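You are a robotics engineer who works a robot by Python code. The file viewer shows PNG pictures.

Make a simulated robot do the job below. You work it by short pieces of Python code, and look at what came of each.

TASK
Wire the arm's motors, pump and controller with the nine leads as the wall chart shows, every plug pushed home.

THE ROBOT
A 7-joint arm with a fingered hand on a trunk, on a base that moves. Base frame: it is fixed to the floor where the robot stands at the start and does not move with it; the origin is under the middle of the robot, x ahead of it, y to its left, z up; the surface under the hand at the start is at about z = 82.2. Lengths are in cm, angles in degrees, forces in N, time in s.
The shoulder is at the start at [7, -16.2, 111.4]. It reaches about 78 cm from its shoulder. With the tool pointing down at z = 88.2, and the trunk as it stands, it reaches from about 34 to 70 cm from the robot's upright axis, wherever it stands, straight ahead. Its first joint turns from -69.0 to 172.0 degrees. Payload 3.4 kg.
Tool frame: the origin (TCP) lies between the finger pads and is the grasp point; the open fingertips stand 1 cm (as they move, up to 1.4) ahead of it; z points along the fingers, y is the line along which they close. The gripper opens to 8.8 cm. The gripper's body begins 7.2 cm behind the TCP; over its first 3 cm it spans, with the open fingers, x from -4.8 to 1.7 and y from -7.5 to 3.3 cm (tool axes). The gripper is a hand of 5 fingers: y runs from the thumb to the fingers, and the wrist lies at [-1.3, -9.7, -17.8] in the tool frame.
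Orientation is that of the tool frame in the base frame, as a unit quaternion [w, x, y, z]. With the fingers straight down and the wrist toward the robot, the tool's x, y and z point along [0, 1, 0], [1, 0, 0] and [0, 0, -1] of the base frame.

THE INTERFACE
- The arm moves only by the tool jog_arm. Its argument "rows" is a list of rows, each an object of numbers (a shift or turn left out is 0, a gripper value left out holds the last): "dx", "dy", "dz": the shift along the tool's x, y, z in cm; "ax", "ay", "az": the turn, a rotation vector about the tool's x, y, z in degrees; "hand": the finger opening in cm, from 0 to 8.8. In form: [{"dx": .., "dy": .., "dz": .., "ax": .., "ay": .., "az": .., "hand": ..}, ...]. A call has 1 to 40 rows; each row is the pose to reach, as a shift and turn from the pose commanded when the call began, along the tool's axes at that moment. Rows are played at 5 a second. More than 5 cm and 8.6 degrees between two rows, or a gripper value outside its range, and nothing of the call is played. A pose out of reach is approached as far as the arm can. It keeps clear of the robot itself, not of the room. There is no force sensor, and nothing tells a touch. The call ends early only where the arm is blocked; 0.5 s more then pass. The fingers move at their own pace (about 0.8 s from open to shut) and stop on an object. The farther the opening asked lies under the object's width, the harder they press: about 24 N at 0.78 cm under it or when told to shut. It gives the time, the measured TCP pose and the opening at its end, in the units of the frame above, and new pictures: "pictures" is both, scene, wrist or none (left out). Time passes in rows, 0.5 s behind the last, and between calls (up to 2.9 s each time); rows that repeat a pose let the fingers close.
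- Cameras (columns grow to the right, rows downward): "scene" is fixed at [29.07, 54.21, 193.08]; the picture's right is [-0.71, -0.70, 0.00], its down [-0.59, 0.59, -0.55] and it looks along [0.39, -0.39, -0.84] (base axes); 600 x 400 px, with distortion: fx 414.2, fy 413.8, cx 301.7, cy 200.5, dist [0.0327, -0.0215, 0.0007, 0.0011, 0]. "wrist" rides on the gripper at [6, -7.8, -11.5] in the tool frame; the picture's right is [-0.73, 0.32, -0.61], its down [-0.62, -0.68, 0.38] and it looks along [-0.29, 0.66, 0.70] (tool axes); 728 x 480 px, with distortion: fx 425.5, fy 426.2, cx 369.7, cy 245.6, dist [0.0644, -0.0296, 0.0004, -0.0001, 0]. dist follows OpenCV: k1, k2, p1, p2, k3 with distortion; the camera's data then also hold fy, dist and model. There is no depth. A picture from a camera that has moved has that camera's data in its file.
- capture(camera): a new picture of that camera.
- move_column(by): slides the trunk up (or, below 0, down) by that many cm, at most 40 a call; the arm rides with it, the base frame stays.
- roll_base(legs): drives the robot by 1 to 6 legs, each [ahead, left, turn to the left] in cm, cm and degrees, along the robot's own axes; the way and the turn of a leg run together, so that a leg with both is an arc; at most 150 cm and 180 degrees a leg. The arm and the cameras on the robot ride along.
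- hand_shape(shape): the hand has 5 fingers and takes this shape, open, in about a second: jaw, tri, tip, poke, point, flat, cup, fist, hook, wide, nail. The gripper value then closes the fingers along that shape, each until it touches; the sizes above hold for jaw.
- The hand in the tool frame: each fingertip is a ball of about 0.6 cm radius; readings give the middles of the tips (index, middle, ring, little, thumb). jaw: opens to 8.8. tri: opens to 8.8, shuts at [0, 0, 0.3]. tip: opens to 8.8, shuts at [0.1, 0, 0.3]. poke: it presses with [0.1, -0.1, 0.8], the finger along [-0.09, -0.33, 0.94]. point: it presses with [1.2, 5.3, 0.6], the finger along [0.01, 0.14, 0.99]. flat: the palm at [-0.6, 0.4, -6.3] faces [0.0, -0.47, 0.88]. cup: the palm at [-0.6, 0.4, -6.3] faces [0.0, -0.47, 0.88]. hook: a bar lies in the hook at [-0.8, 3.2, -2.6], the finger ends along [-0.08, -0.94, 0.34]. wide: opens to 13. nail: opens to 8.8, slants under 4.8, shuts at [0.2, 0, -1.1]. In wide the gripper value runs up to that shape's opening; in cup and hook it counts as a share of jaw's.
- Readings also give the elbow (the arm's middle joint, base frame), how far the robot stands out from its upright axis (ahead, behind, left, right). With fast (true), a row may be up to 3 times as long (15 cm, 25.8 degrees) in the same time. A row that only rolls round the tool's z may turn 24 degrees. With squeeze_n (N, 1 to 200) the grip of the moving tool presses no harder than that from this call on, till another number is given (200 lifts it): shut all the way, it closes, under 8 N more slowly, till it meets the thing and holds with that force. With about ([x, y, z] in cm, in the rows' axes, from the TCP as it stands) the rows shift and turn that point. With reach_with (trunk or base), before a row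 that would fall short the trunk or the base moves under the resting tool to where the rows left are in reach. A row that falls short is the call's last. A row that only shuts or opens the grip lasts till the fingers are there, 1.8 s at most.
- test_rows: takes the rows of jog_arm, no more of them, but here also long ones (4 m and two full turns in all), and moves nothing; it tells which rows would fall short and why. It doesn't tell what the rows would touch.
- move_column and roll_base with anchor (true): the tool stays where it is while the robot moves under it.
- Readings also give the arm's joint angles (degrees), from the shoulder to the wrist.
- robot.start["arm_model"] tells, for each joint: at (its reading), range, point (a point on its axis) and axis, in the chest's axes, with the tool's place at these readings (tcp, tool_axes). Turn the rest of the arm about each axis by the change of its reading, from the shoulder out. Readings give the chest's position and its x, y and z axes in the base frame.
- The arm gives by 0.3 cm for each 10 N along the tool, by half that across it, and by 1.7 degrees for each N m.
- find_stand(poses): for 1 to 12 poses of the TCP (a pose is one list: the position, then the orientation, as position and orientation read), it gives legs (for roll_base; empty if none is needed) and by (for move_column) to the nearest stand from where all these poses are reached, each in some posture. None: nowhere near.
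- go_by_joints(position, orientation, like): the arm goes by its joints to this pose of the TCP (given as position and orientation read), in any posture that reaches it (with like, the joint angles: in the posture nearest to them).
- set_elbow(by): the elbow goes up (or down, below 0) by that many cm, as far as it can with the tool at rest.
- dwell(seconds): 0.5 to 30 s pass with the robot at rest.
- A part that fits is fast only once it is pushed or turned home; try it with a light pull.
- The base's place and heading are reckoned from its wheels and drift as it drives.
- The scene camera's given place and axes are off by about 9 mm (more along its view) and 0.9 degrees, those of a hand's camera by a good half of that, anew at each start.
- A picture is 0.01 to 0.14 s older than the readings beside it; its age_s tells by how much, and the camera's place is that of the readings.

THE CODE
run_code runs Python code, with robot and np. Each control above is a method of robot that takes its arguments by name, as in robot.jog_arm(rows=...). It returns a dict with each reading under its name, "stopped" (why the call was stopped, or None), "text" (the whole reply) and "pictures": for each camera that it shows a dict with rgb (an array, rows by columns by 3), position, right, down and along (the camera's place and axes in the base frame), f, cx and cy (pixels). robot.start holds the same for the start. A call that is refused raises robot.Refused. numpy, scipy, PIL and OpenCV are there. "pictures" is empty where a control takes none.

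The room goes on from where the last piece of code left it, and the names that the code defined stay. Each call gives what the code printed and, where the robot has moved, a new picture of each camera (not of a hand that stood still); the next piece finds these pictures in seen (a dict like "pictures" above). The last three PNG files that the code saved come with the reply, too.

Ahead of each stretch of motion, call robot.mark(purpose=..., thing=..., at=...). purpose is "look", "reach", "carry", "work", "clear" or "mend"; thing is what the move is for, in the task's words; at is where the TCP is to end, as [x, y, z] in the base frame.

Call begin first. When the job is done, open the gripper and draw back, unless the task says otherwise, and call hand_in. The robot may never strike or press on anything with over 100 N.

Request:
begin()

```text
The code runs in /workdir/runs/start0.
clock: 0.0
position: [46.87, -29.08, 102.39]
orientation: [0.0, 0.706, 0.708, 0.001]
gripper_width: 8.78
shape: jaw
fingertips: [[0.48, 4.95, 0.16], [-0.99, 4.94, 0.29], [-2.31, 4.97, -0.06], [-3.6, 4.77, -1.6], [-0.07, -4.96, 0.1]]
joint angles: [84.9, 75.1, -64.9, 118.5, 73.4, -81.0, 42.3]
elbow: [17.68, -45.36, 111.59]
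trunk travel left (down, up): [-60.0, 34.0]
robot x, y, heading: [-0.16, 0.05, -0.0]
stands out: [53.2, 26.1, 26.1, 52.5]
chest position: [0.04, -0.14, 111.33]
chest axes: [[1.0, 0.0, -0.0004], [0.0, 1.0, 0.0022], [0.0004, -0.0022, 1.0]]
at 0 s; pictures: scene, wrist
```

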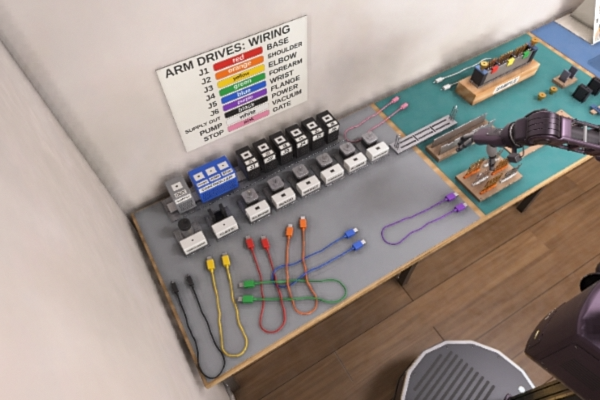

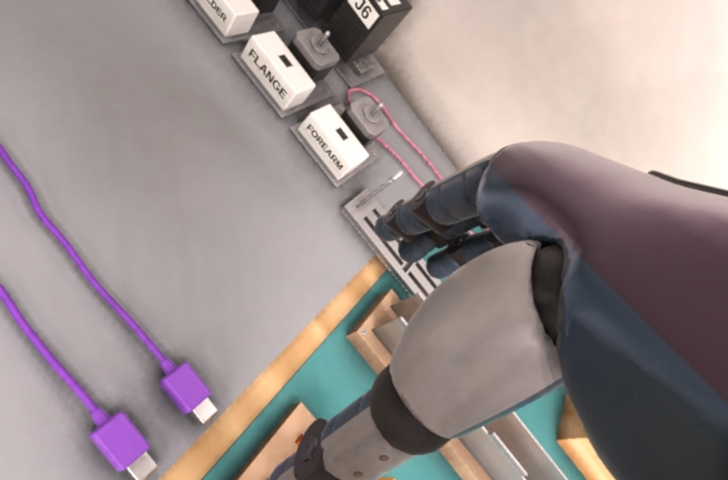

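```python
import cv2, json
from PIL import Image
st=robot.start
print({k:v for k,v in st.items() if k not in('pictures',)})
for k,p in st['pictures'].items():
    print(k,{a:b for a,b in p.items() if a!='rgb'})
im=st['pictures']['scene']['rgb']
def crop(im,box,s,name):
    x0,y0,x1,y1=box
    c=cv2.resize(im[y0:y1,x0:x1],None,fx=s,fy=s,interpolation=cv2.INTER_CUBIC)
    Image.fromarray(c).save(name)
crop(im,(140,10,420,280),4,'a.png')
crop(im,(150,180,490,400),4,'b.png')
crop(im,(330,20,600,220),4,'c.png')
```

```text
{'stopped': None, 'text': 'clock: 0.0\nposition: [46.87, -29.08, 102.39]\norientation: [0.0, 0.706, 0.708, 0.001]\ngripper_width: 8.78\nshape: jaw\nfingertips: [[0.48, 4.95, 0.16], [-0.99, 4.94, 0.29], [-2.31, 4.97, -0.06], [-3.6, 4.77, -1.6], [-0.07, -4.96, 0.1]]\njoint angles: [84.9, 75.1, -64.9, 118.5, 73.4, -81.0, 42.3]\nelbow: [17.68, -45.36, 111.59]\ntrunk travel left (down, up): [-60.0, 34.0]\nrobot x, y, heading: [-0.16, 0.05, -0.0]\nstands out: [53.2, 26.1, 26.1, 52.5]\nchest position: [0.04, -0.14, 111.33]\nchest axes: [[1.0, 0.0, -0.0004], [0.0, 1.0, 0.0022], [0.0004, -0.0022, 1.0]]', 'clock': 0.0, 'position': [46.87, -29.08, 102.39], 'orientation': [0.0, 0.706, 0.708, 0.001], 'gripper_width': 8.78, 'shape': 'jaw', 'fingertips': [[0.48, 4.95, 0.16], [-0.99, 4.94, 0.29], [-2.31, 4.97, -0.06], [-3.6, 4.77, -1.6], [-0.07, -4.96, 0.1]], 'joint angles': [84.9, 75.1, -64.9, 118.5, 73.4, -81.0, 42.3], 'elbow': [17.68, -45.36, 111.59], 'trunk travel left (down, up)': [-60.0, 34.0], 'robot x, y, heading': [-0.16, 0.05, -0.0], 'stands out': [53.2, 26.1, 26.1, 52.5], 'chest position': [0.04, -0.14, 111.33], 'chest axes': [[1.0, 0.0, -0.0004], [0.0, 1.0, 0.0022], [0.0004, -0.0022, 1.0]], 'arm_model': {'at': [84.88, 75.07, -64.9, 118.49, 73.4, -81.01, 42.31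], 'range': [[-66.0, 170.0], [-23.0, 147.0], [-147.0, 147.0], [2.0, 144.0], [-164.0, 164.0], [-81.0, 81.0], [-172.0, 172.0]], 'point': [[6.96, -9.27, 0.02], [6.96, -15.92, 0.04], [9.34, -24.88, -0.15], [17.48, -45.11, 0.38], [25.01, -41.64, 3.41], [37.03, -29.8, 8.95], [40.34, -29.82, 4.56]], 'axis': [[0.0, -1.0, 0.0022], [-0.0888, -0.0022, -0.996], [0.2567, -0.9663, -0.0208], [-0.3278, -0.1072, 0.9386], [0.6767, 0.6667, 0.3125], [0.5382, -0.7375, 0.408], [0.6021, -0.0023, -0.7984]], 'slides': [False, False, False, False, False, False, False], 'tcp': [46.72, -28.6, -8.83], 'tool_axes': [[-0.0009, 1.0, -0.0036], [1.0, 0.0009, 0.0003], [0.0003, -0.0036, -1.0]]}}
scene {'position': array([ 29.07,  54.21, 193.08]), 'right': array([-0.7097, -0.7045,  0.    ]), 'down': array([-0.5885,  0.5929, -0.5497]), 'along': array([ 0.3873, -0.3901, -0.8354]), 'f': 414.2, 'cx': 301.7, 'cy': 200.5, 'fy': 413.8, 'dist': array([ 0.0327, -0.0215,  0.0007,  0.0011,  0.    ]), 'model': 'radial', 'age_s': 0.101}
wrist {'position': array([ 39.04, -23.1 , 113.84]), 'right': array([ 0.3241, -0.7264,  0.606 ]), 'down': array([-0.6805, -0.6241, -0.3841]), 'along': array([ 0.6571, -0.2879, -0.6966]), 'f': 425.5, 'cx': 369.7, 'cy': 245.6, 'fy': 426.2, 'dist': array([ 0.0644, -0.0296,  0.0004, -0.0001,  0.    ]), 'model': 'radial', 'age_s': 0.102}
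at 0 s; pictures: a.png, b.png, c.png
```

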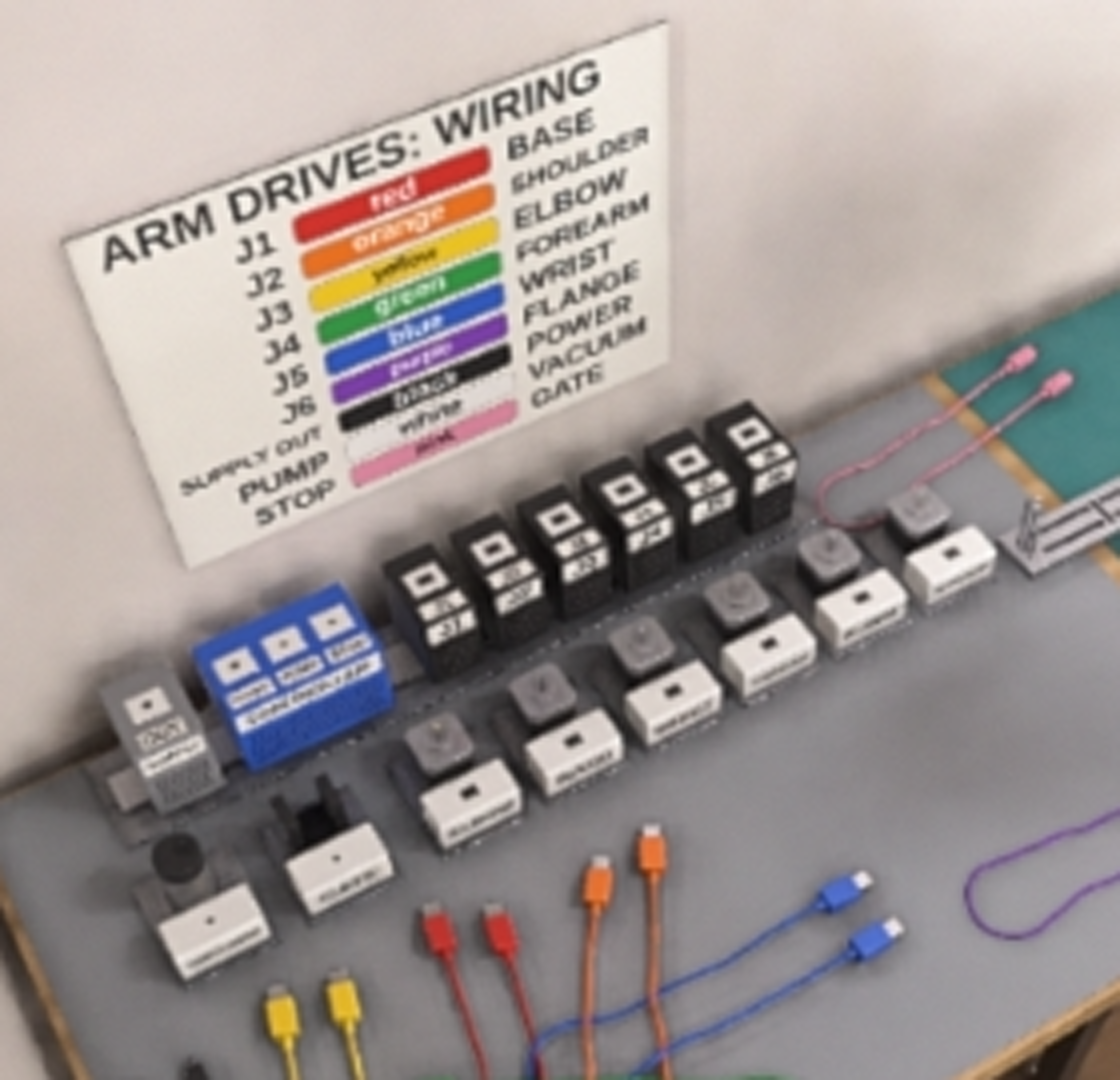

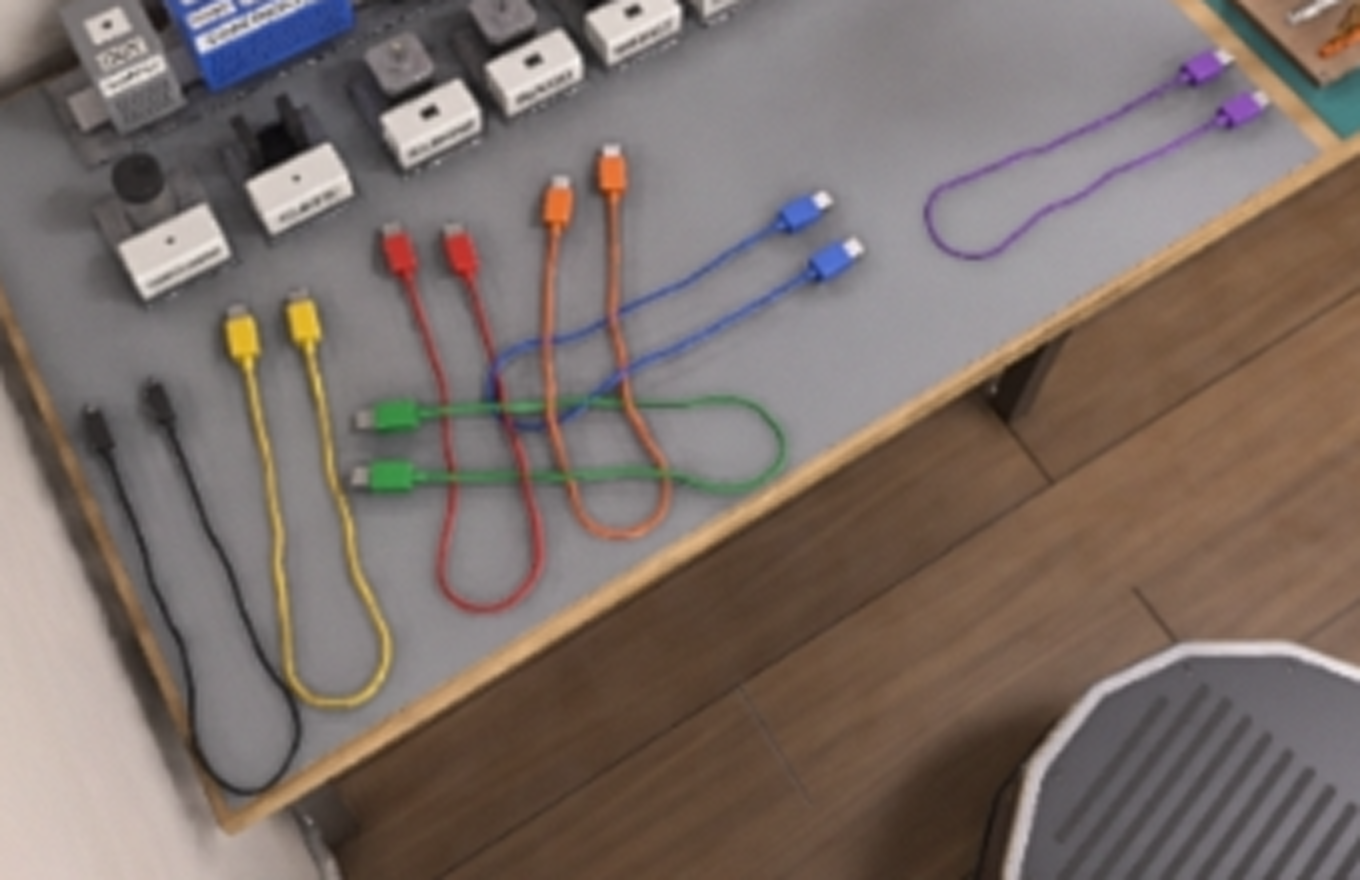

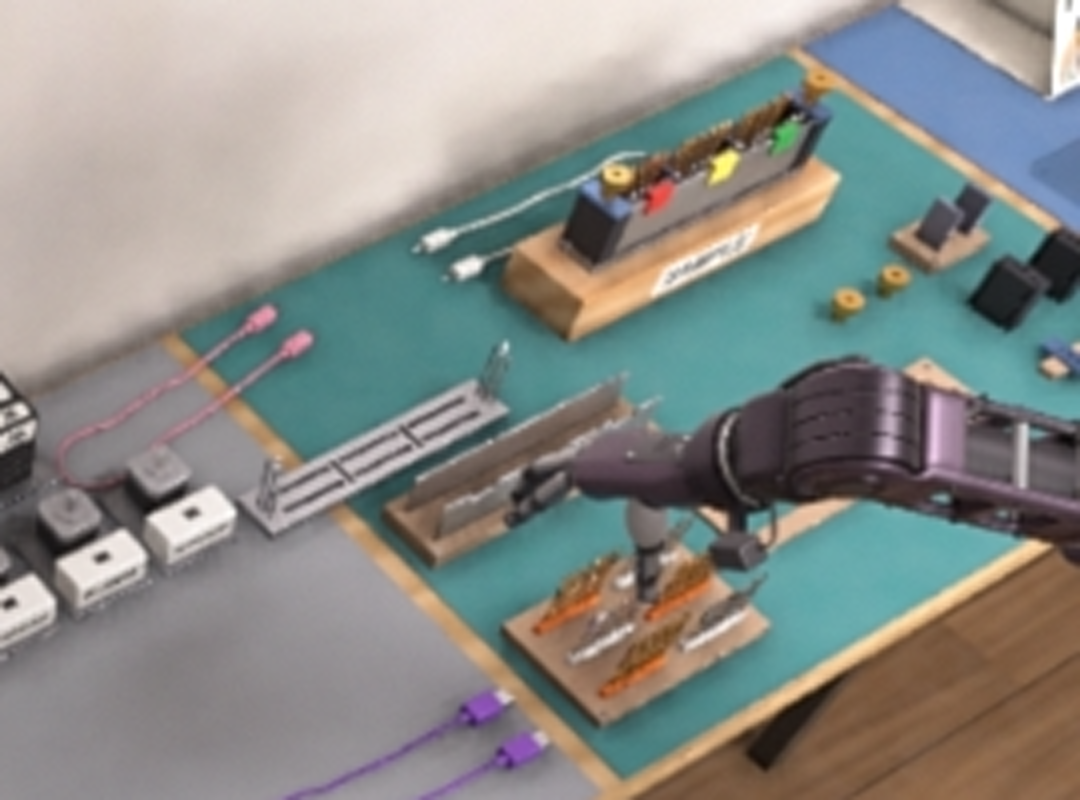

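```python
from scipy.spatial.transform import Rotation as Rot
np.set_printoptions(precision=2,suppress=True,linewidth=160)
def Kd(p):
    return np.array([[p['f'],0,p['cx']],[0,p.get('fy',p['f']),p['cy']],[0,0,1.]]),np.array(p['dist'],float)
def Rc(p):
    M=np.stack([p['right'],p['down'],p['along']],1)
    u,s,vt=np.linalg.svd(M); return u@vt
def ray(p,uv):
    K,d=Kd(p)
    n=cv2.undistortPoints(np.array([[uv]],float),K,d)[0,0]
    v=Rc(p)@np.array([n[0],n[1],1.]); return v/np.linalg.norm(v)
def onz(p,uv,z):
    v=ray(p,uv); o=np.array(p['position']); return o+v*(z-o[2])/v[2]
def proj(p,X):
    K,d=Kd(p); X=np.atleast_2d(np.array(X,float))
    c=(X-np.array(p['position']))@Rc(p)
    return cv2.projectPoints(c,np.zeros(3),np.zeros(3),K,d)[0][:,0]
S0=st['pictures']['scene']; W0=st['pictures']['wrist']
ims=[robot.capture(camera='scene')['pictures']['scene']['rgb'].astype(float) for i in range(12)]
savg=np.mean(ims,0)
print(np.std(ims,0).mean())
def ortho(p,im,xr,yr,z,s,name=None,grid=5):
    # image up = +x, left = +y
    xs=np.arange(xr[1],xr[0],-1/s); ys=np.arange(yr[1],yr[0],-1/s)
    Y,X=np.meshgrid(ys,xs)
    uv=proj(p,np.stack([X.ravel(),Y.ravel(),np.full(X.size,z)],1)).reshape(X.shape+(2,)).astype(np.float32)
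    o=cv2.remap(im.astype(np.float32),uv[...,0],uv[...,1],cv2.INTER_CUBIC).clip(0,255).astype(np.uint8)
    if grid:
        for x in np.arange(np.ceil(xr[0]/grid)*grid,xr[1],grid):
            r=int(round((xr[1]-x)*s)); cv2.line(o,(0,r),(8,r),(255,255,0),1); cv2.putText(o,'%g'%x,(10,r+4),0,0.4,(255,255,0),1)
        for y in np.arange(np.ceil(yr[0]/grid)*grid,yr[1],grid):
            c=int(round((yr[1]-y)*s)); cv2.line(o,(c,0),(c,8),(255,255,0),1); cv2.putText(o,'%g'%y,(c-8,20),0,0.4,(255,255,0),1)
        for x in np.arange(np.ceil(xr[0]/grid)*grid,xr[1],grid):
            for y in np.arange(np.ceil(yr[0]/grid)*grid,yr[1],grid):
                cv2.circle(o,(int(round((yr[1]-y)*s)),int(round((xr[1]-x)*s))),1,(255,255,0),-1)
    if name: Image.fromarray(o).save(name)
    return o
ortho(S0,savg,(25,105),(-100,65),82.2,9,'a.png');
ortho(S0,savg,(28,95),(-35,58),82.2,15,'b.png');
Image.fromarray(cv2.resize(W0['rgb'],None,fx=2,fy=2,interpolation=cv2.INTER_CUBIC)).save('c.png')
```

```text
0.7245973244503711
at 0 s; pictures: a.png, b.png, c.png
```

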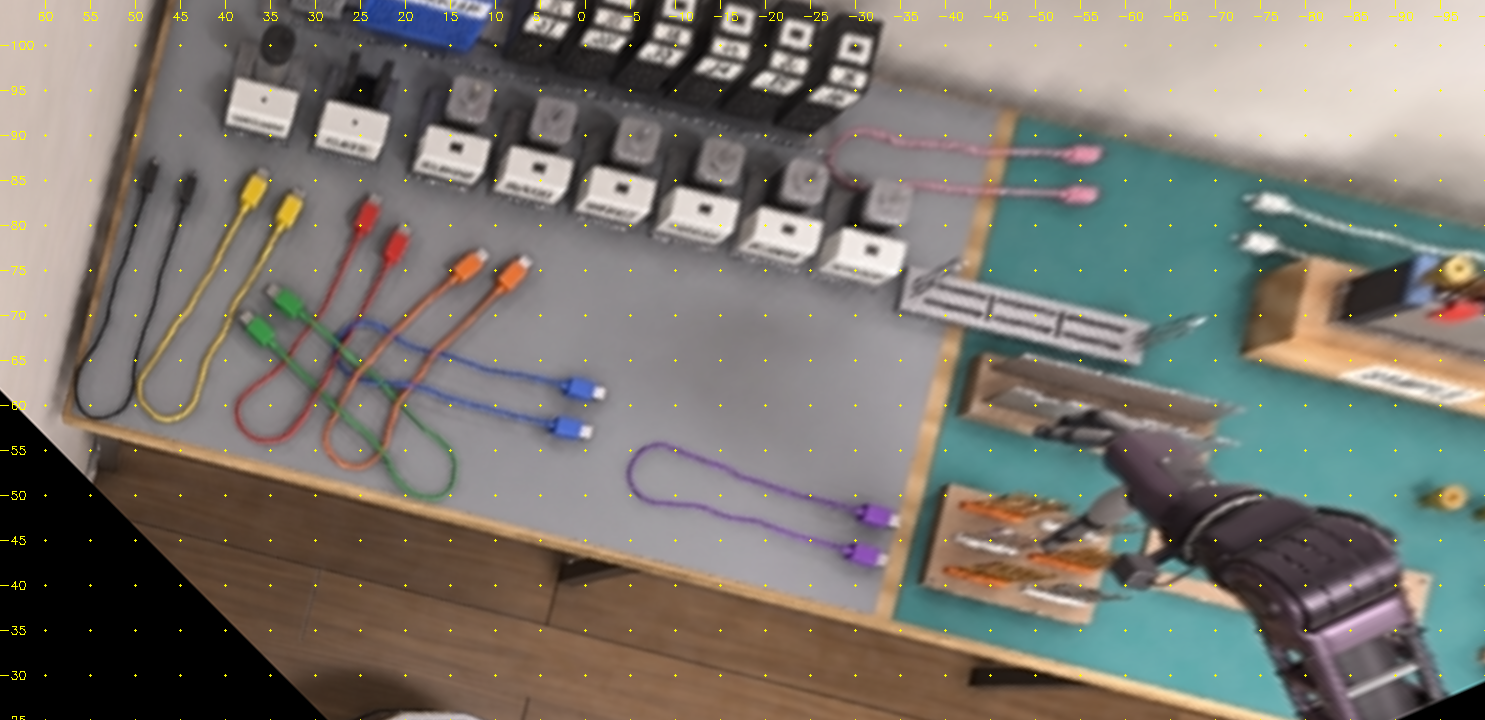

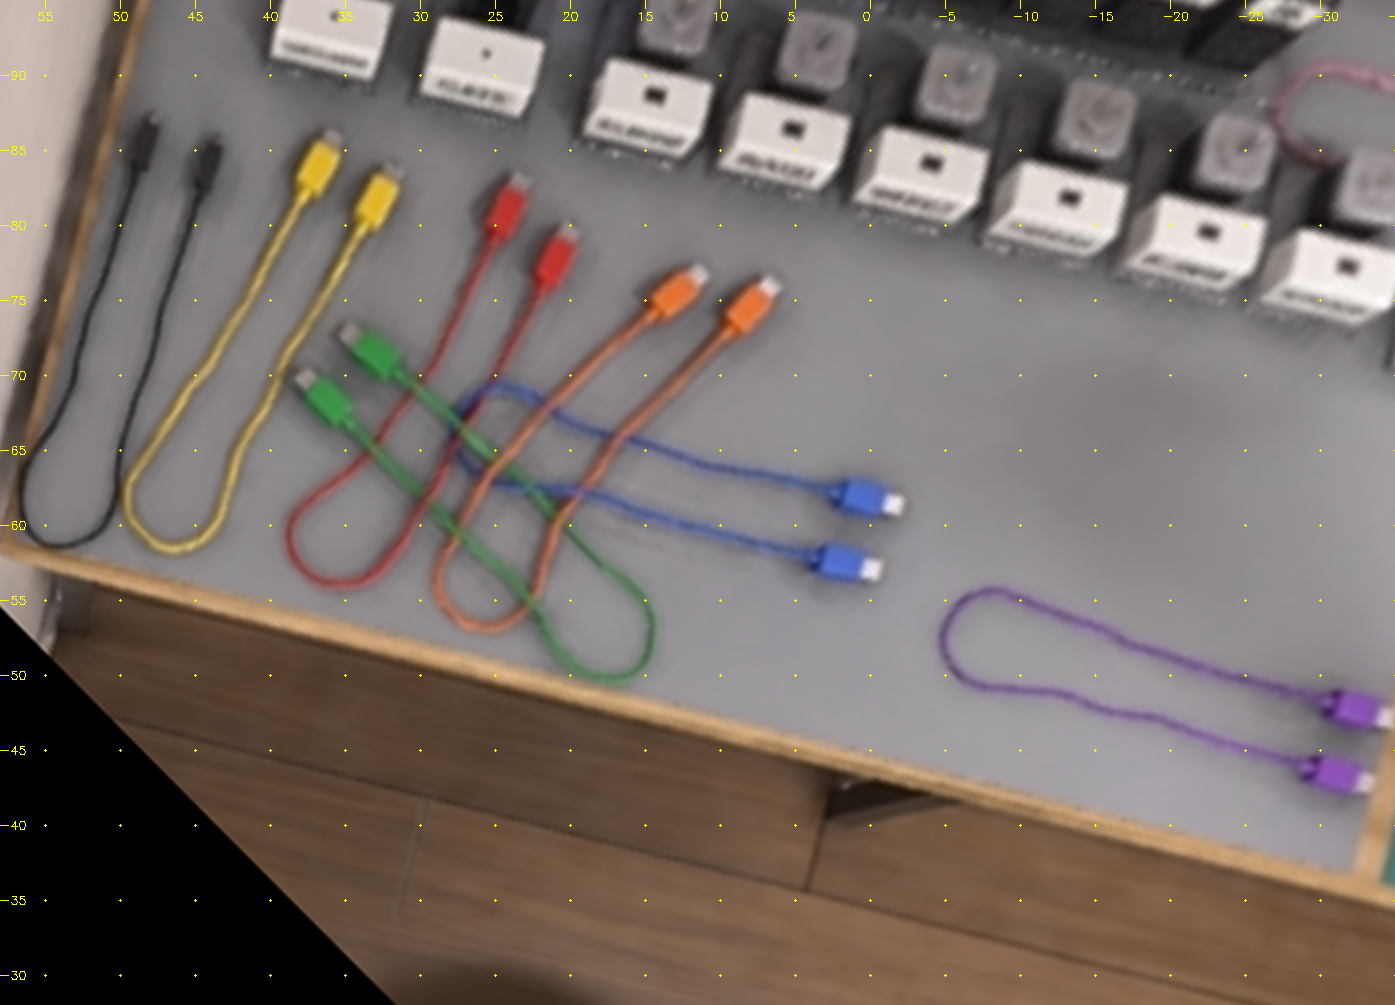

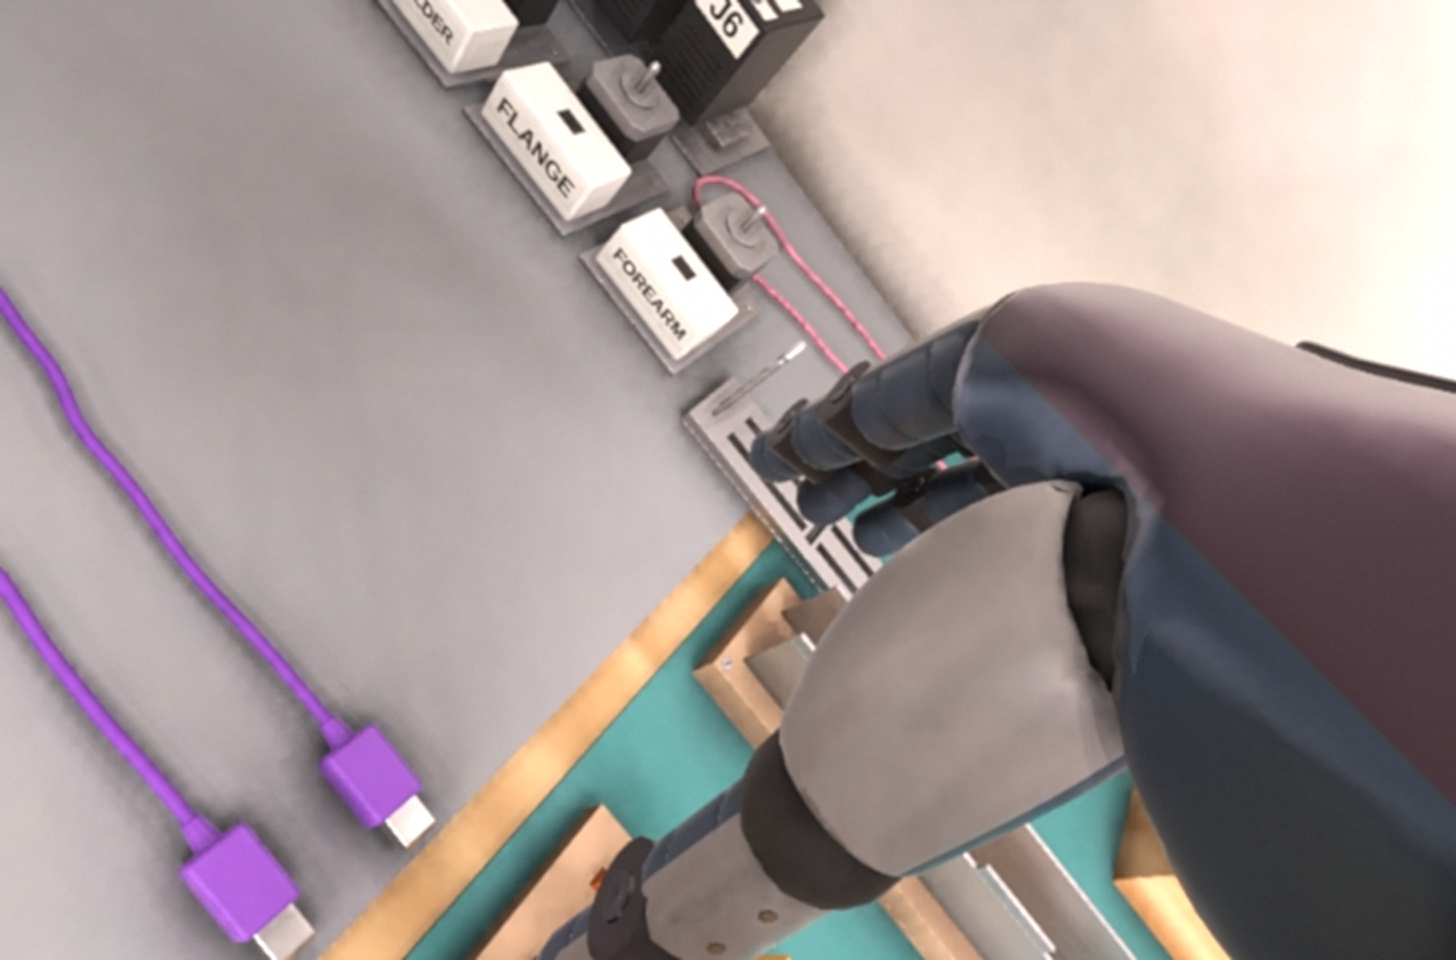

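```python
def tri(obs):
    A=np.zeros((3,3));b=np.zeros(3)
    for p,uv in obs:
        v=ray(p,uv);M=np.eye(3)-np.outer(v,v);A+=M;b+=M@np.array(p['position'])
    X=np.linalg.solve(A,b)
    return X,[np.round(proj(p,X)[0]-uv,1) for p,uv in obs]
def s4(u,v,x0=140,y0=10,s=4): return ((u+.5)/s-.5+x0,(v+.5)/s-.5+y0)
print('forearm',tri([(S0,s4(952,553)),(W0,(341.5,133.5))]))
print('flange',tri([(S0,s4(862,598)),(W0,(285,60.5))]))
print('J6 label',tri([(S0,s4(775,474)),(W0,(363.5,10))]))
print('purple1',tri([(S0,s4(1203,68,150,180)),(W0,(187,387))]))
print('purple2',tri([(S0,s4(1240,108,150,180)),(W0,(121,440))]))
wim=np.mean([robot.capture(camera='wrist')['pictures']['wrist']['rgb'].astype(float) for i in range(6)],0)
ortho(W0,wim,(36,52),(-36,-20),83.2,55,'a.png',grid=1);
crop(wim.astype(np.uint8),(220,0,420,200),5,'b.png')
crop(wim.astype(np.uint8),(70,340,240,480),7,'c.png')
```

```text
forearm (array([ 74.3 , -26.93,  87.23]), [array([-0.3,  2.8]), array([ 9.1, -1.8])])
flange (array([ 76.61, -18.4 ,  87.03]), [array([-0.1,  2.4]), array([ 7.9, -1.8])])
J6 label (array([ 88.83, -20.69,  90.49]), [array([-0.6,  2.8]), array([ 8.3, -1.3])])
purple1 (array([ 46.44, -27.57,  88.06]), [array([0.5, 0.7]), array([ 3.8, -3.8])])
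purple2 (array([ 42.64, -26.28,  88.41]), [array([0.1, 0.1]), array([ 0.5, -0.6])])
at 0 s; pictures: a.png, b.png, c.png
```

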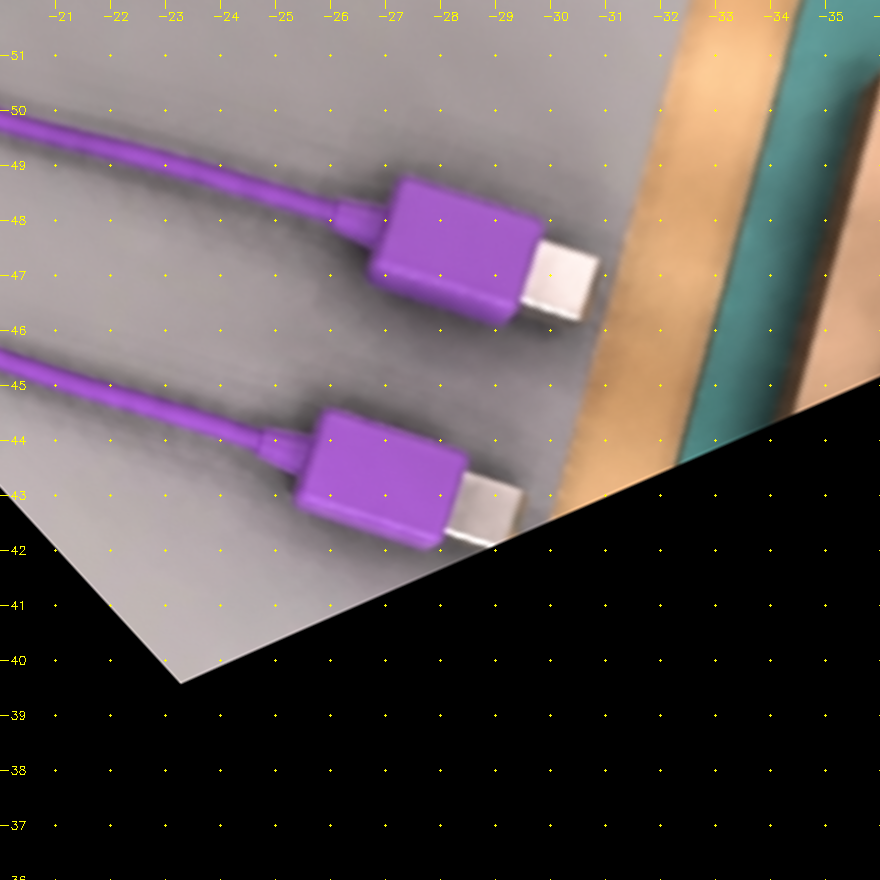

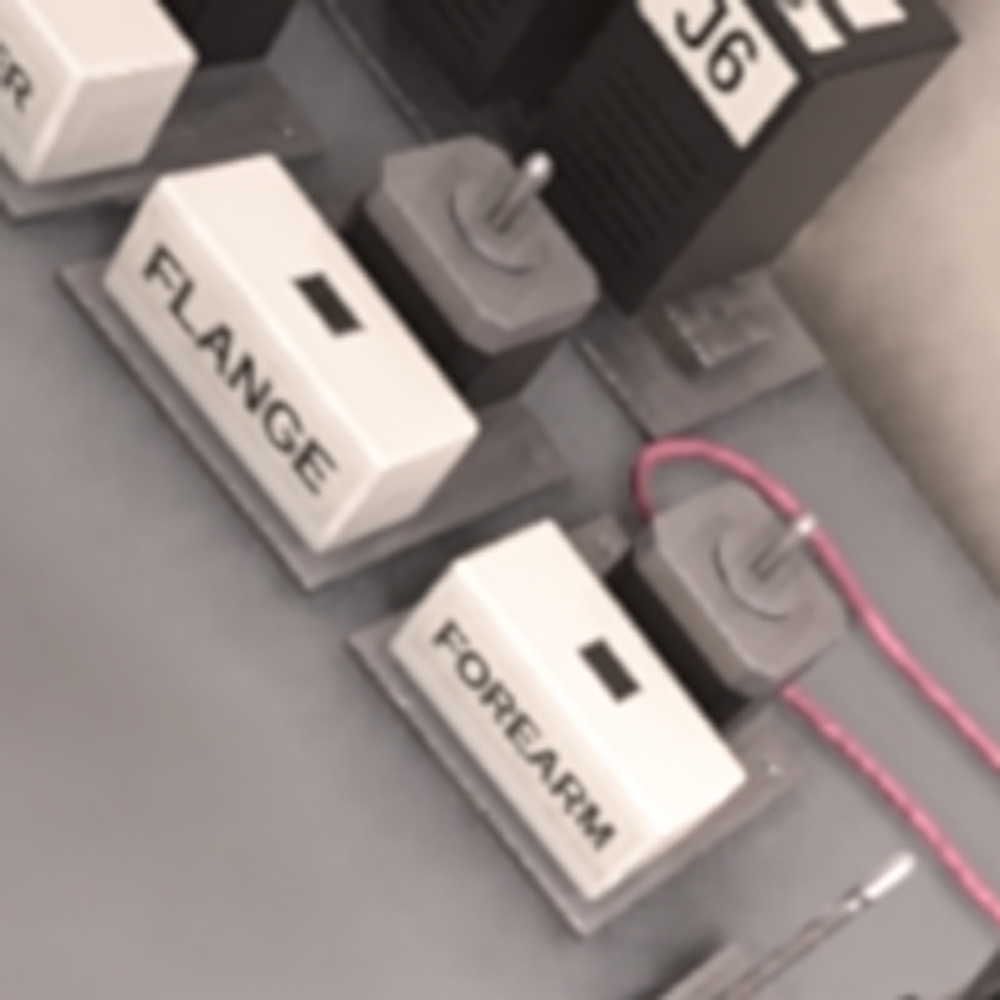

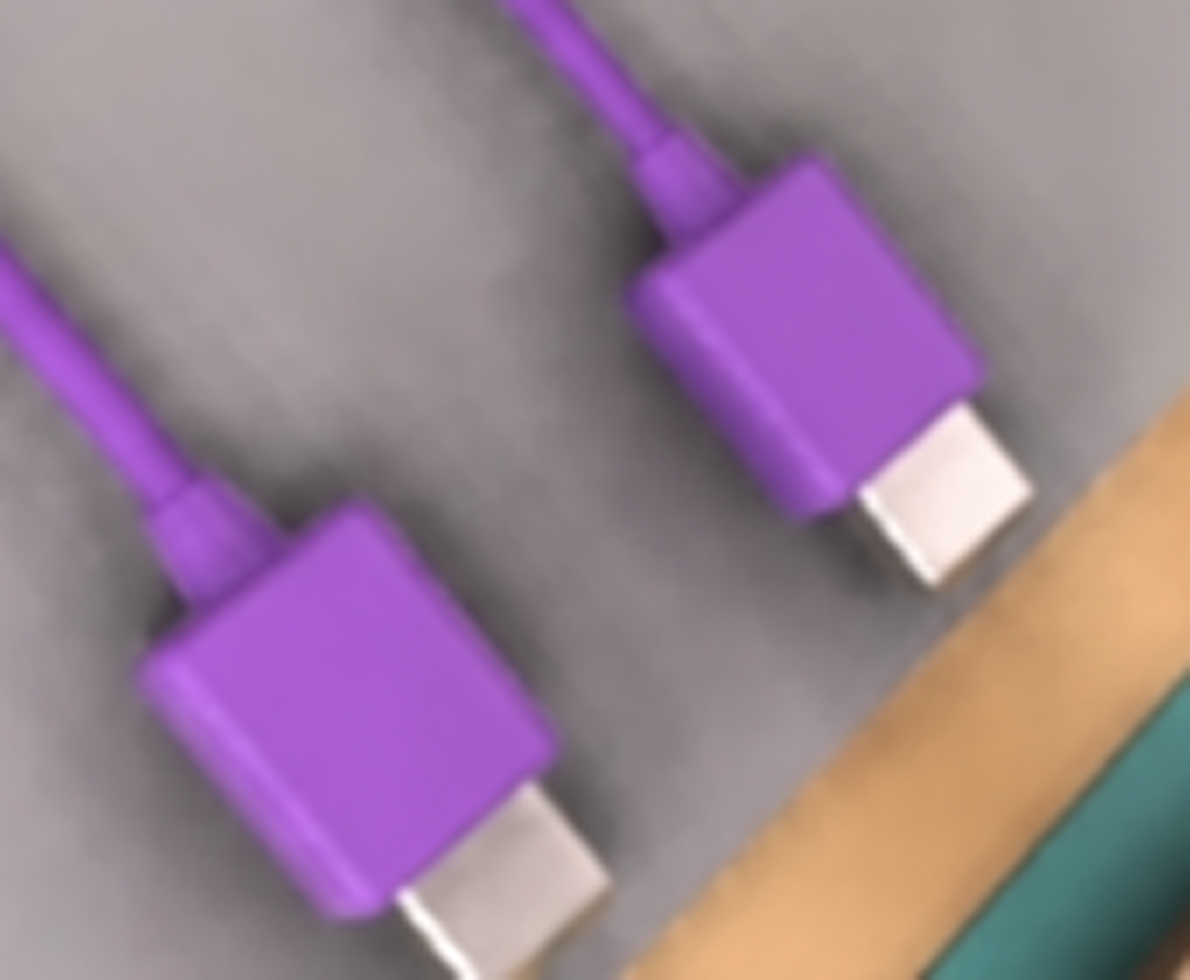

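```python
crop(savg.astype(np.uint8),(360,170,600,400),4,'a.png')
crop(savg.astype(np.uint8),(180,250,440,400),4,'b.png')
for uv in [(403,285),(521,210),(232,398)]: print(onz(S0,uv,0))
for uv in [(450,342),(404,385),(525,375),(480,343)]: print([onz(S0,uv,z) for z in (20,30,40)])
for uv in [(207,388),(487,217),(130,214),(371,104),(529,33)]: print(onz(S0,uv,82.2))
AM=st['arm_model']
q0=np.array(AM['at']);PT=np.array(AM['point']);AX=np.array(AM['axis']);AX/=np.linalg.norm(AX,axis=1)[:,None]
RNG=np.array(AM['range'])
T0=np.array(AM['tcp']);R0=np.array(AM['tool_axes']).T
def rotm(a,t):
    K=np.array([[0,-a[2],a[1]],[a[2],0,-a[0]],[-a[1],a[0],0]]);return np.eye(3)+np.sin(t)*K+(1-np.cos(t))*K@K
def fk(q,full=False):
    R=np.eye(3);t=np.zeros(3);ps=[];axs=[]
    for i in range(7):
        ps.append(R@PT[i]+t);axs.append(R@AX[i])
        Ri=rotm(AX[i],np.radians(q[i]-q0[i]));ti=PT[i]-Ri@PT[i]
        t=R@ti+t;R=R@Ri
    if full: return R@T0+t,R@R0,np.array(ps),np.array(axs)
    return R@T0+t,R@R0
print(np.linalg.norm(PT[3]-PT[1]),np.linalg.norm(PT[5]-PT[3]),R0.T@(PT[5]-T0),R0.T@AX[6])
print(fk(np.zeros(7),True))
```

```text
[ 48.39 -35.71   0.  ]
[  29.44 -115.76    0.  ]
[69.12 55.73  0.  ]
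[array([ 18.19, -20.17,  20.  ]), array([ 18.82, -15.88,  30.  ]), array([ 19.45, -11.58,  40.  ])]
[array([21.59,  6.  , 20.  ]), array([22.02,  8.78, 30.  ]), array([22.46, 11.57, 40.  ])]
[array([ -9.21, -30.06,  20.  ]), array([ -7.  , -25.19,  30.  ]), array([ -4.79, -20.32,  40.  ])]
[array([  9.46, -28.4 ,  20.  ]), array([ 10.59, -23.63,  30.  ]), array([ 11.73, -18.85,  40.  ])]
[58.15 57.97 82.2 ]
[ 35.38 -33.71  82.2 ]
[115.02  43.82  82.2 ]
[ 92.67 -46.96  82.2 ]
[  72.01 -127.79   82.2 ]
31.029697065875457 26.268679068426717 [ -1.26  -9.69 -17.78] [0.  0.6 0.8]
(array([  4.02, -14.83, -77.01]), array([[ 0. ,  0.8, -0.6],
       [ 1. , -0. , -0. ],
       [-0. , -0.6, -0.8]]), array([[  6.96,  -9.27,   0.02],
       [  6.97, -15.92,   0.04],
       [  6.97, -15.94,  -9.24],
       [  9.83, -15.99, -30.86],
       [  6.98, -16.01, -39.22],
       [  6.98, -16.04, -56.98],
       [  6.98, -16.06, -62.48]]), array([[ 0., -1.,  0.],
       [-1., -0., -0.],
       [ 0., -0., -1.],
       [ 0., -1.,  0.],
       [ 0., -0., -1.],
       [-0., -1.,  0.],
       [ 0., -0., -1.]]))
at 0 s; pictures: a.png, b.png
```

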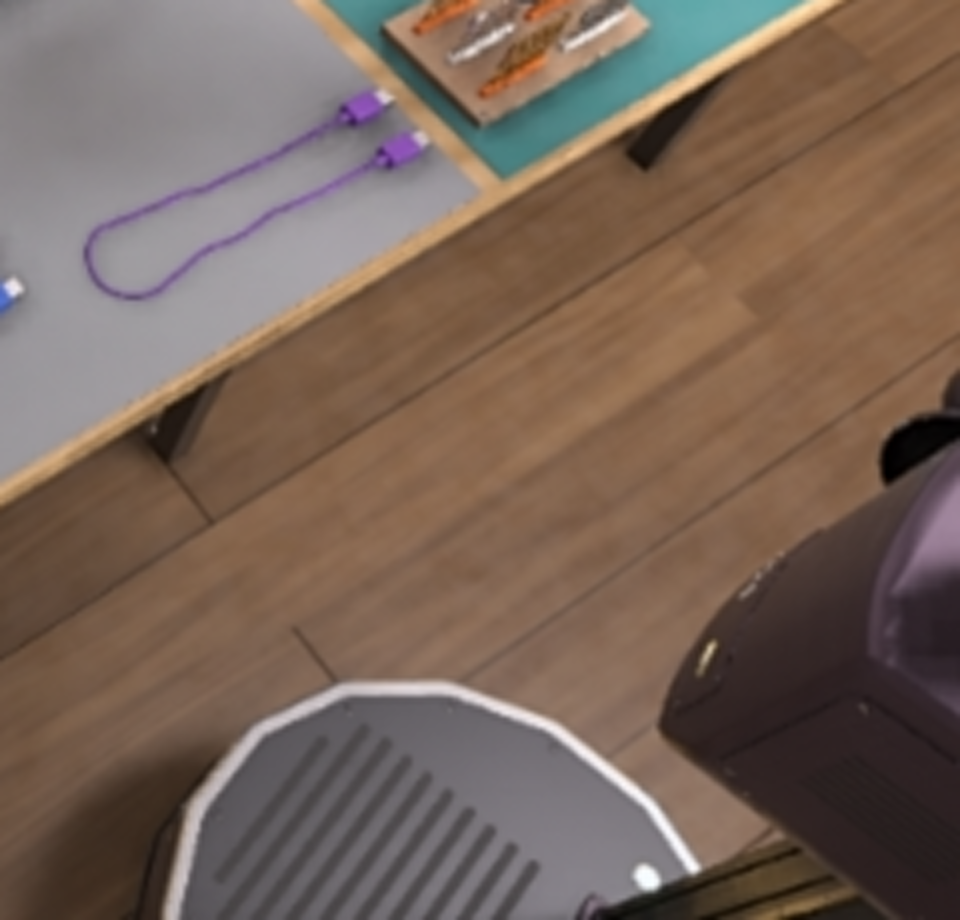

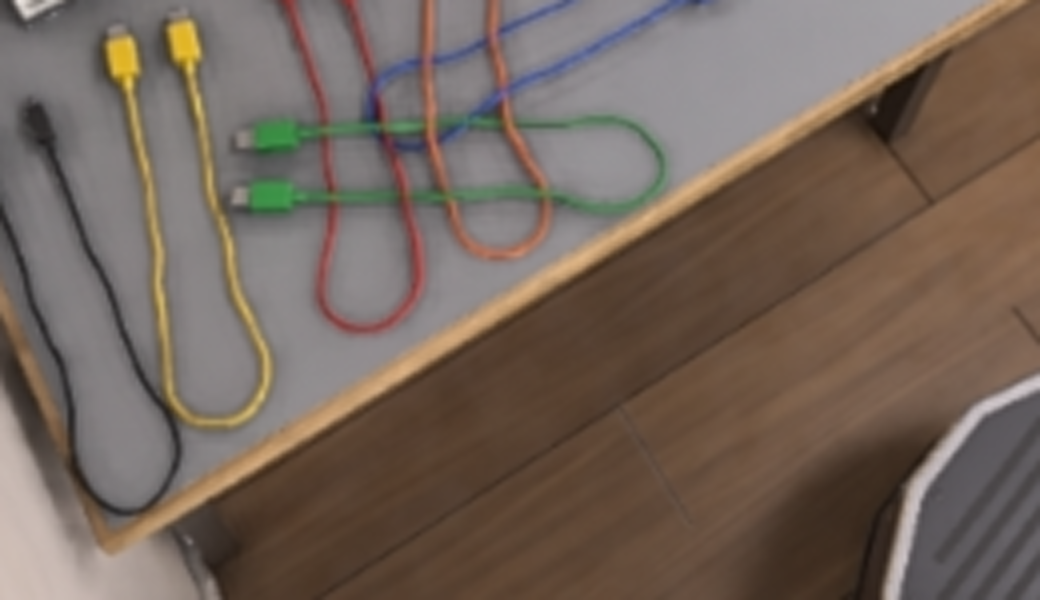

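```python
robot.mark(purpose='reach',thing='purple lead plug',at=[47,-28,90])
r=robot.hand_shape(shape='tip')
print(r['text'])
```

```text
clock: 0.9
position: [46.88, -29.09, 102.42]
orientation: [-0.001, 0.707, 0.707, 0.002]
gripper_width: 8.81
shape: tip
fingertips: [[0.08, 4.89, 0.21], [-0.66, -0.31, -3.53], [-2.11, -0.58, -4.17], [-3.15, -0.75, -4.71], [-0.07, -4.96, 0.1]]
joint angles: [84.9, 75.0, -64.9, 118.4, 73.5, -81.0, 42.3]
elbow: [17.55, -45.16, 111.96]
trunk travel left (down, up): [-60.0, 34.0]
robot x, y, heading: [-0.16, 0.05, -0.0]
stands out: [52.5, 26.1, 26.1, 52.5]
chest position: [0.04, -0.15, 111.33]
chest axes: [[1.0, 0.0, -0.0003], [0.0, 1.0, 0.0022], [0.0003, -0.0022, 1.0]]
at 1 s; pictures: scene, wrist
```

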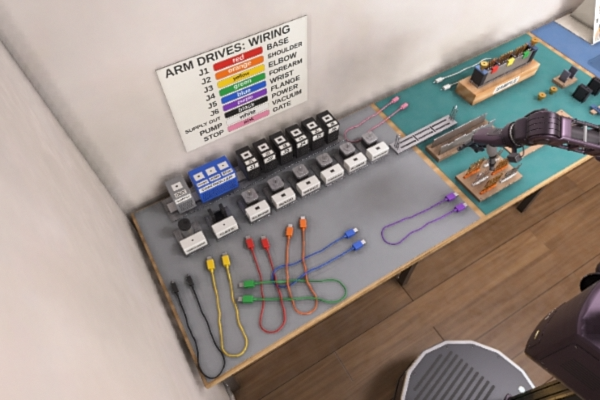

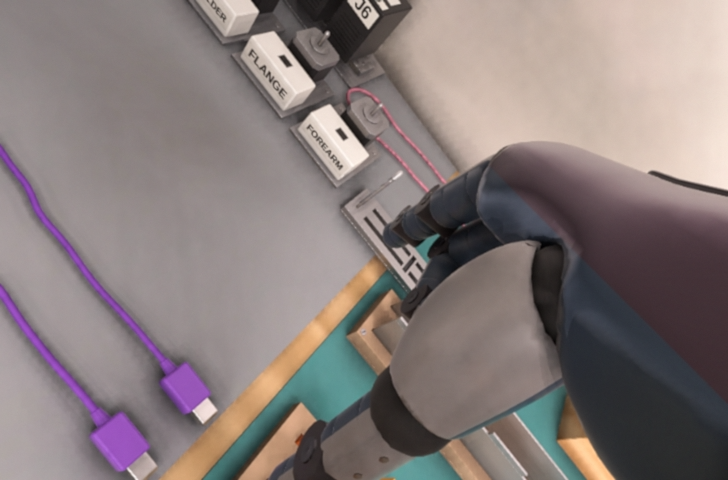

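```python
from scipy.optimize import least_squares
def w2(u,v): return ((u+.5)/2-.5,(v+.5)/2-.5)
def wb(u,v): return s4(u,v,220,0,5)
cor=[(s4(952,553),wb(610,671),None),(s4(862,598),wb(329,304),None),(s4(775,474),wb(716,50),None),
 (s4(1203,68,150,180),s4(820,335,70,340,7),83.3),(s4(1240,108,150,180),s4(355,700,70,340,7),83.3),
 (s4(272,537,330,20),w2(683,420),82.5),(s4(922,601),wb(590,898),82.6),(s4(833,651),wb(320,550),82.6),(s4(996,562),wb(746,776),None)]
def adj(p,d):
    q=dict(p);R=Rot.from_rotvec(np.radians(d[3:6])).as_matrix()@Rc(p)
    q['position']=np.array(p['position'])+d[:3];q['right'],q['down'],q['along']=R.T;return q
def res(x):
    S=adj(S0,x[:6]);W=adj(W0,x[6:12]);P=x[12:].reshape(-1,3);r=[x[:3]/.6,x[3:6]/.6,x[6:9]/.3,x[9:12]/.3]
    for (a,b,z),X in zip(cor,P):
        r+=[(proj(S,X)[0]-a)/.5,(proj(W,X)[0]-b)/1.]
        if z: r.append([(X[2]-z)/.2])
    r.append([(P[0,2]-P[1,2])/.05,(P[0,2]-P[8,2])/.05])
    return np.concatenate(r)
x0=np.concatenate([np.zeros(12)]+[onz(W0,b,z or 86) for a,b,z in cor])
so=least_squares(res,x0);print(so.x[:12],so.cost);print(so.x[12:].reshape(-1,3))
SC=adj(S0,so.x[:6])
for uv in [(207,388),(487,217),(130,214),(371,104),(529,33)]: print(onz(SC,uv,82.2))
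mot={'VACUUM':(210,920),'GATE':(336,858),'ELBOW':(471,792),'BASE':(573,741),'WRIST':(673,691),'SHOULDER':(769,644),'FLANGE':(862,598),'FOREARM':(952,553)}
zz=so.x[14]
for k,v in mot.items(): print(k,onz(SC,s4(*v),zz))
```

```text
[ 0.26  0.38 -2.44  0.68 -2.66 -2.58 -0.07 -0.09  1.44  1.51 -1.36  0.75] 403.6146029370207
[[ 74.32 -25.38  89.3 ]
 [ 76.88 -16.97  89.27]
 [ 88.29 -19.24  93.24]
 [ 48.5  -27.74  83.69]
 [ 44.23 -26.25  83.69]
 [ 71.   -30.82  83.78]
 [ 77.5  -28.09  81.31]
 [ 80.06 -18.52  81.46]
 [ 73.1  -28.37  89.36]]
[63.41 58.2  82.2 ]
[ 36.68 -29.87  82.2 ]
[121.12  41.34  82.2 ]
[ 93.07 -47.52  82.2 ]
[  68.27 -123.56   82.2 ]
VACUUM [94.19 35.61 89.3 ]
GATE [91.25 26.32 89.3 ]
ELBOW [87.92 15.91 89.3 ]
BASE [85.37  7.64 89.3 ]
WRIST [82.78 -0.77 89.3 ]
SHOULDER [80.14 -9.07 89.3 ]
FLANGE [ 77.53 -17.41  89.3 ]
FOREARM [ 74.95 -25.78  89.3 ]
at 1 s; pictures: none, as the robot has not moved
```

```python
def fit(cor):
    def res(x):
        S=adj(S0,x[:6]);W=adj(W0,x[6:12]);P=x[12:].reshape(-1,3);r=[x[:3]/.6,x[3:6]/.6,x[6:9]/.3,x[9:12]/.3]
        for (a,b,z),X in zip(cor,P):
            r+=[(proj(S,X)[0]-a)/.5,(proj(W,X)[0]-b)/1.]
            if z: r.append([(X[2]-z)/.3])
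        return np.concatenate(r)
    x0=np.concatenate([np.zeros(12)]+[onz(W0,b,z or 86) for a,b,z in cor])
    so=least_squares(res,x0);print(so.x[:12],so.cost);P=so.x[12:].reshape(-1,3)
    for (a,b,z),X in zip(cor,P): print(X,proj(adj(S0,so.x[:6]),X)[0]-a,proj(adj(W0,so.x[6:12]),X)[0]-b)
    return so
so=fit(cor[:5])
so=fit([(a,b,None) for a,b,z in cor[:5]])
def t2b(r,X):
    R=Rot.from_quat(np.roll(r['orientation'],-1)).as_matrix();return np.array(r['position'])+np.array(X)@R.T
tips=t2b(st,np.array(st['fingertips']))
print(proj(S0,tips));print(proj(W0,tips))
crop(savg.astype(np.uint8),(440,110,540,190),10,'a.png')
```

```text
[ 0.02  0.33 -0.16  0.87 -0.13 -0.06 -0.01 -0.08 -0.06 -0.04  0.03  0.04] 2.1035834157853732
[ 75.5  -26.63  85.23] [ 0.01 -0.09] [-0.11  0.02]
[ 77.81 -17.81  85.24] [ 0.   -0.28] [-0.34  0.09]
[ 89.81 -20.02  89.1 ] [-0.04  0.21] [ 0.29 -0.03]
[ 47.44 -28.43  83.24] [ 0.09 -0.06] [-0.04 -0.07]
[ 43.28 -26.95  83.46] [-0.11  0.27] [0.15 0.07]
[ 0.04  0.2  -0.19  0.67  0.11  0.2  -0.01 -0.05  0.05 -0.03 -0.03 -0.03] 1.1475238707185274
[ 75.26 -26.62  85.61] [-0.01  0.11] [ 0.14 -0.03]
[ 77.55 -17.86  85.61] [ 0.   -0.25] [-0.29  0.08]
[ 89.59 -20.05  89.38] [-0.03  0.15] [ 0.21 -0.02]
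[ 47.25 -28.27  84.14] [0.06 0.08] [ 0.05 -0.05]
[ 43.15 -26.77  84.66] [-0.06 -0.05] [-0.02  0.04]
[[451.84 155.97]
 [454.68 153.41]
 [457.6  150.  ]
 [462.54 144.3 ]
 [484.31 174.55]]
[[395.53 226.32]
 [417.44 249.17]
 [443.97 264.37]
 [490.83 273.71]
 [307.86 478.37]]
at 1 s; pictures: a.png
```

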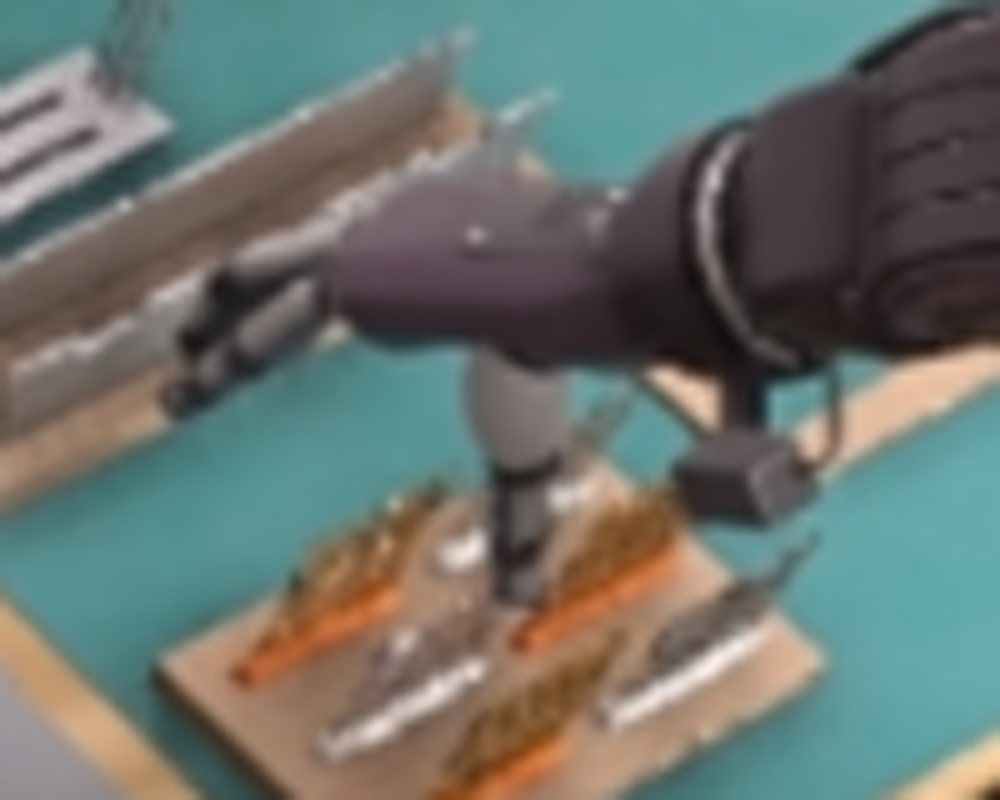

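```python
def res(x):
    S=adj(S0,x[:6]);W=adj(W0,x[6:12]);P=x[12:].reshape(-1,3);r=[x[:3]/.6,x[3:6]/.6,x[6:9]/.3,x[9:12]/.3]
    for (a,b,z),X in zip(cor[:5],P):
        r+=[(proj(S,X)[0]-a)/.5,(proj(W,X)[0]-b)/1.]
        if z: r.append([(X[2]-z)/.2])
    r+=[(proj(S,tips[0])[0]-(457.5,149.3))/.7,(proj(S,tips[4])[0]-(490.8,168.3))/.7]
    return np.concatenate(r)
so=least_squares(res,np.concatenate([np.zeros(12)]+[onz(W0,b,z or 86) for a,b,z in cor[:5]]));print(so.x[:12],so.cost);print(so.x[12:].reshape(-1,3))
SC=adj(S0,so.x[:6])
BH=-14.3
def Rz(a): return Rot.from_euler('z',a,degrees=True).as_matrix()
RB=Rz(BH)
def b2w(X): return np.array(X,float)@RB.T
def w2b(X): return np.array(X,float)@RB
for uv in [(207,388),(487,217),(130,214),(371,104),(529,33)]: print(w2b(onz(SC,uv,82.2)))
zz=so.x[14]
for k,v in mot.items(): print(k,w2b(onz(SC,s4(*v),zz)))
drv={'OUT':(147,705),'POWER':(235,665),'PUMP':(284,644),'STOP':(332,623),'J1':(426,580),'J2':(493,548),'J3':(559,519),'J4':(623,490),'J5':(686,461),'J6':(748,433)}
for k,v in drv.items(): print(k,w2b(onz(SC,s4(*v),90.2)))
def bortho(p,im,ur,vr,z,s,name=None,grid=5):
    q=dict(p);q['position']=w2b(p['position'])
    for k in('right','down','along'): q[k]=w2b(p[k])
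    return ortho(q,im,ur,vr,z,s,name,grid)
bortho(SC,savg,(38,108),(-20,75),83,15,'a.png');
bortho(SC,savg,(38,108),(-100,-5),83,15,'b.png');
```

```text
[ 0.07  0.31 -0.24  0.89 -0.14 -0.05  0.06 -0.01 -0.08 -0.01  0.02  0.08] 2.588291125079352
[[ 75.55 -26.52  85.22]
 [ 77.85 -17.7   85.23]
 [ 89.84 -19.9   89.1 ]
 [ 47.5  -28.32  83.25]
 [ 43.35 -26.87  83.39]]
[41.84 72.56 82.2 ]
[ 41.98 -20.72  82.2 ]
[100.32  72.85  82.2 ]
[ 99.89 -19.43  82.2 ]
[ 98.78 -99.75  82.2 ]
VACUUM [80.01 59.82 85.22]
GATE [79.94 49.74 85.22]
ELBOW [79.83 38.43 85.22]
BASE [79.83 29.45 85.22]
WRIST [79.84 20.3  85.22]
SHOULDER [79.76 11.25 85.22]
FLANGE [79.72  2.14 85.22]
FOREARM [79.73 -7.   85.22]
OUT [96.49 56.76 90.2 ]
POWER [96.49 49.58 90.2 ]
PUMP [96.38 45.53 90.2 ]
STOP [96.3  41.48 90.2 ]
J1 [96.31 33.26 90.2 ]
J2 [96.44 27.15 90.2 ]
J3 [96.34 21.11 90.2 ]
J4 [96.31 15.07 90.2 ]
J5 [96.33  8.96 90.2 ]
J6 [96.29  2.84 90.2 ]
at 1 s; pictures: a.png, b.png
```

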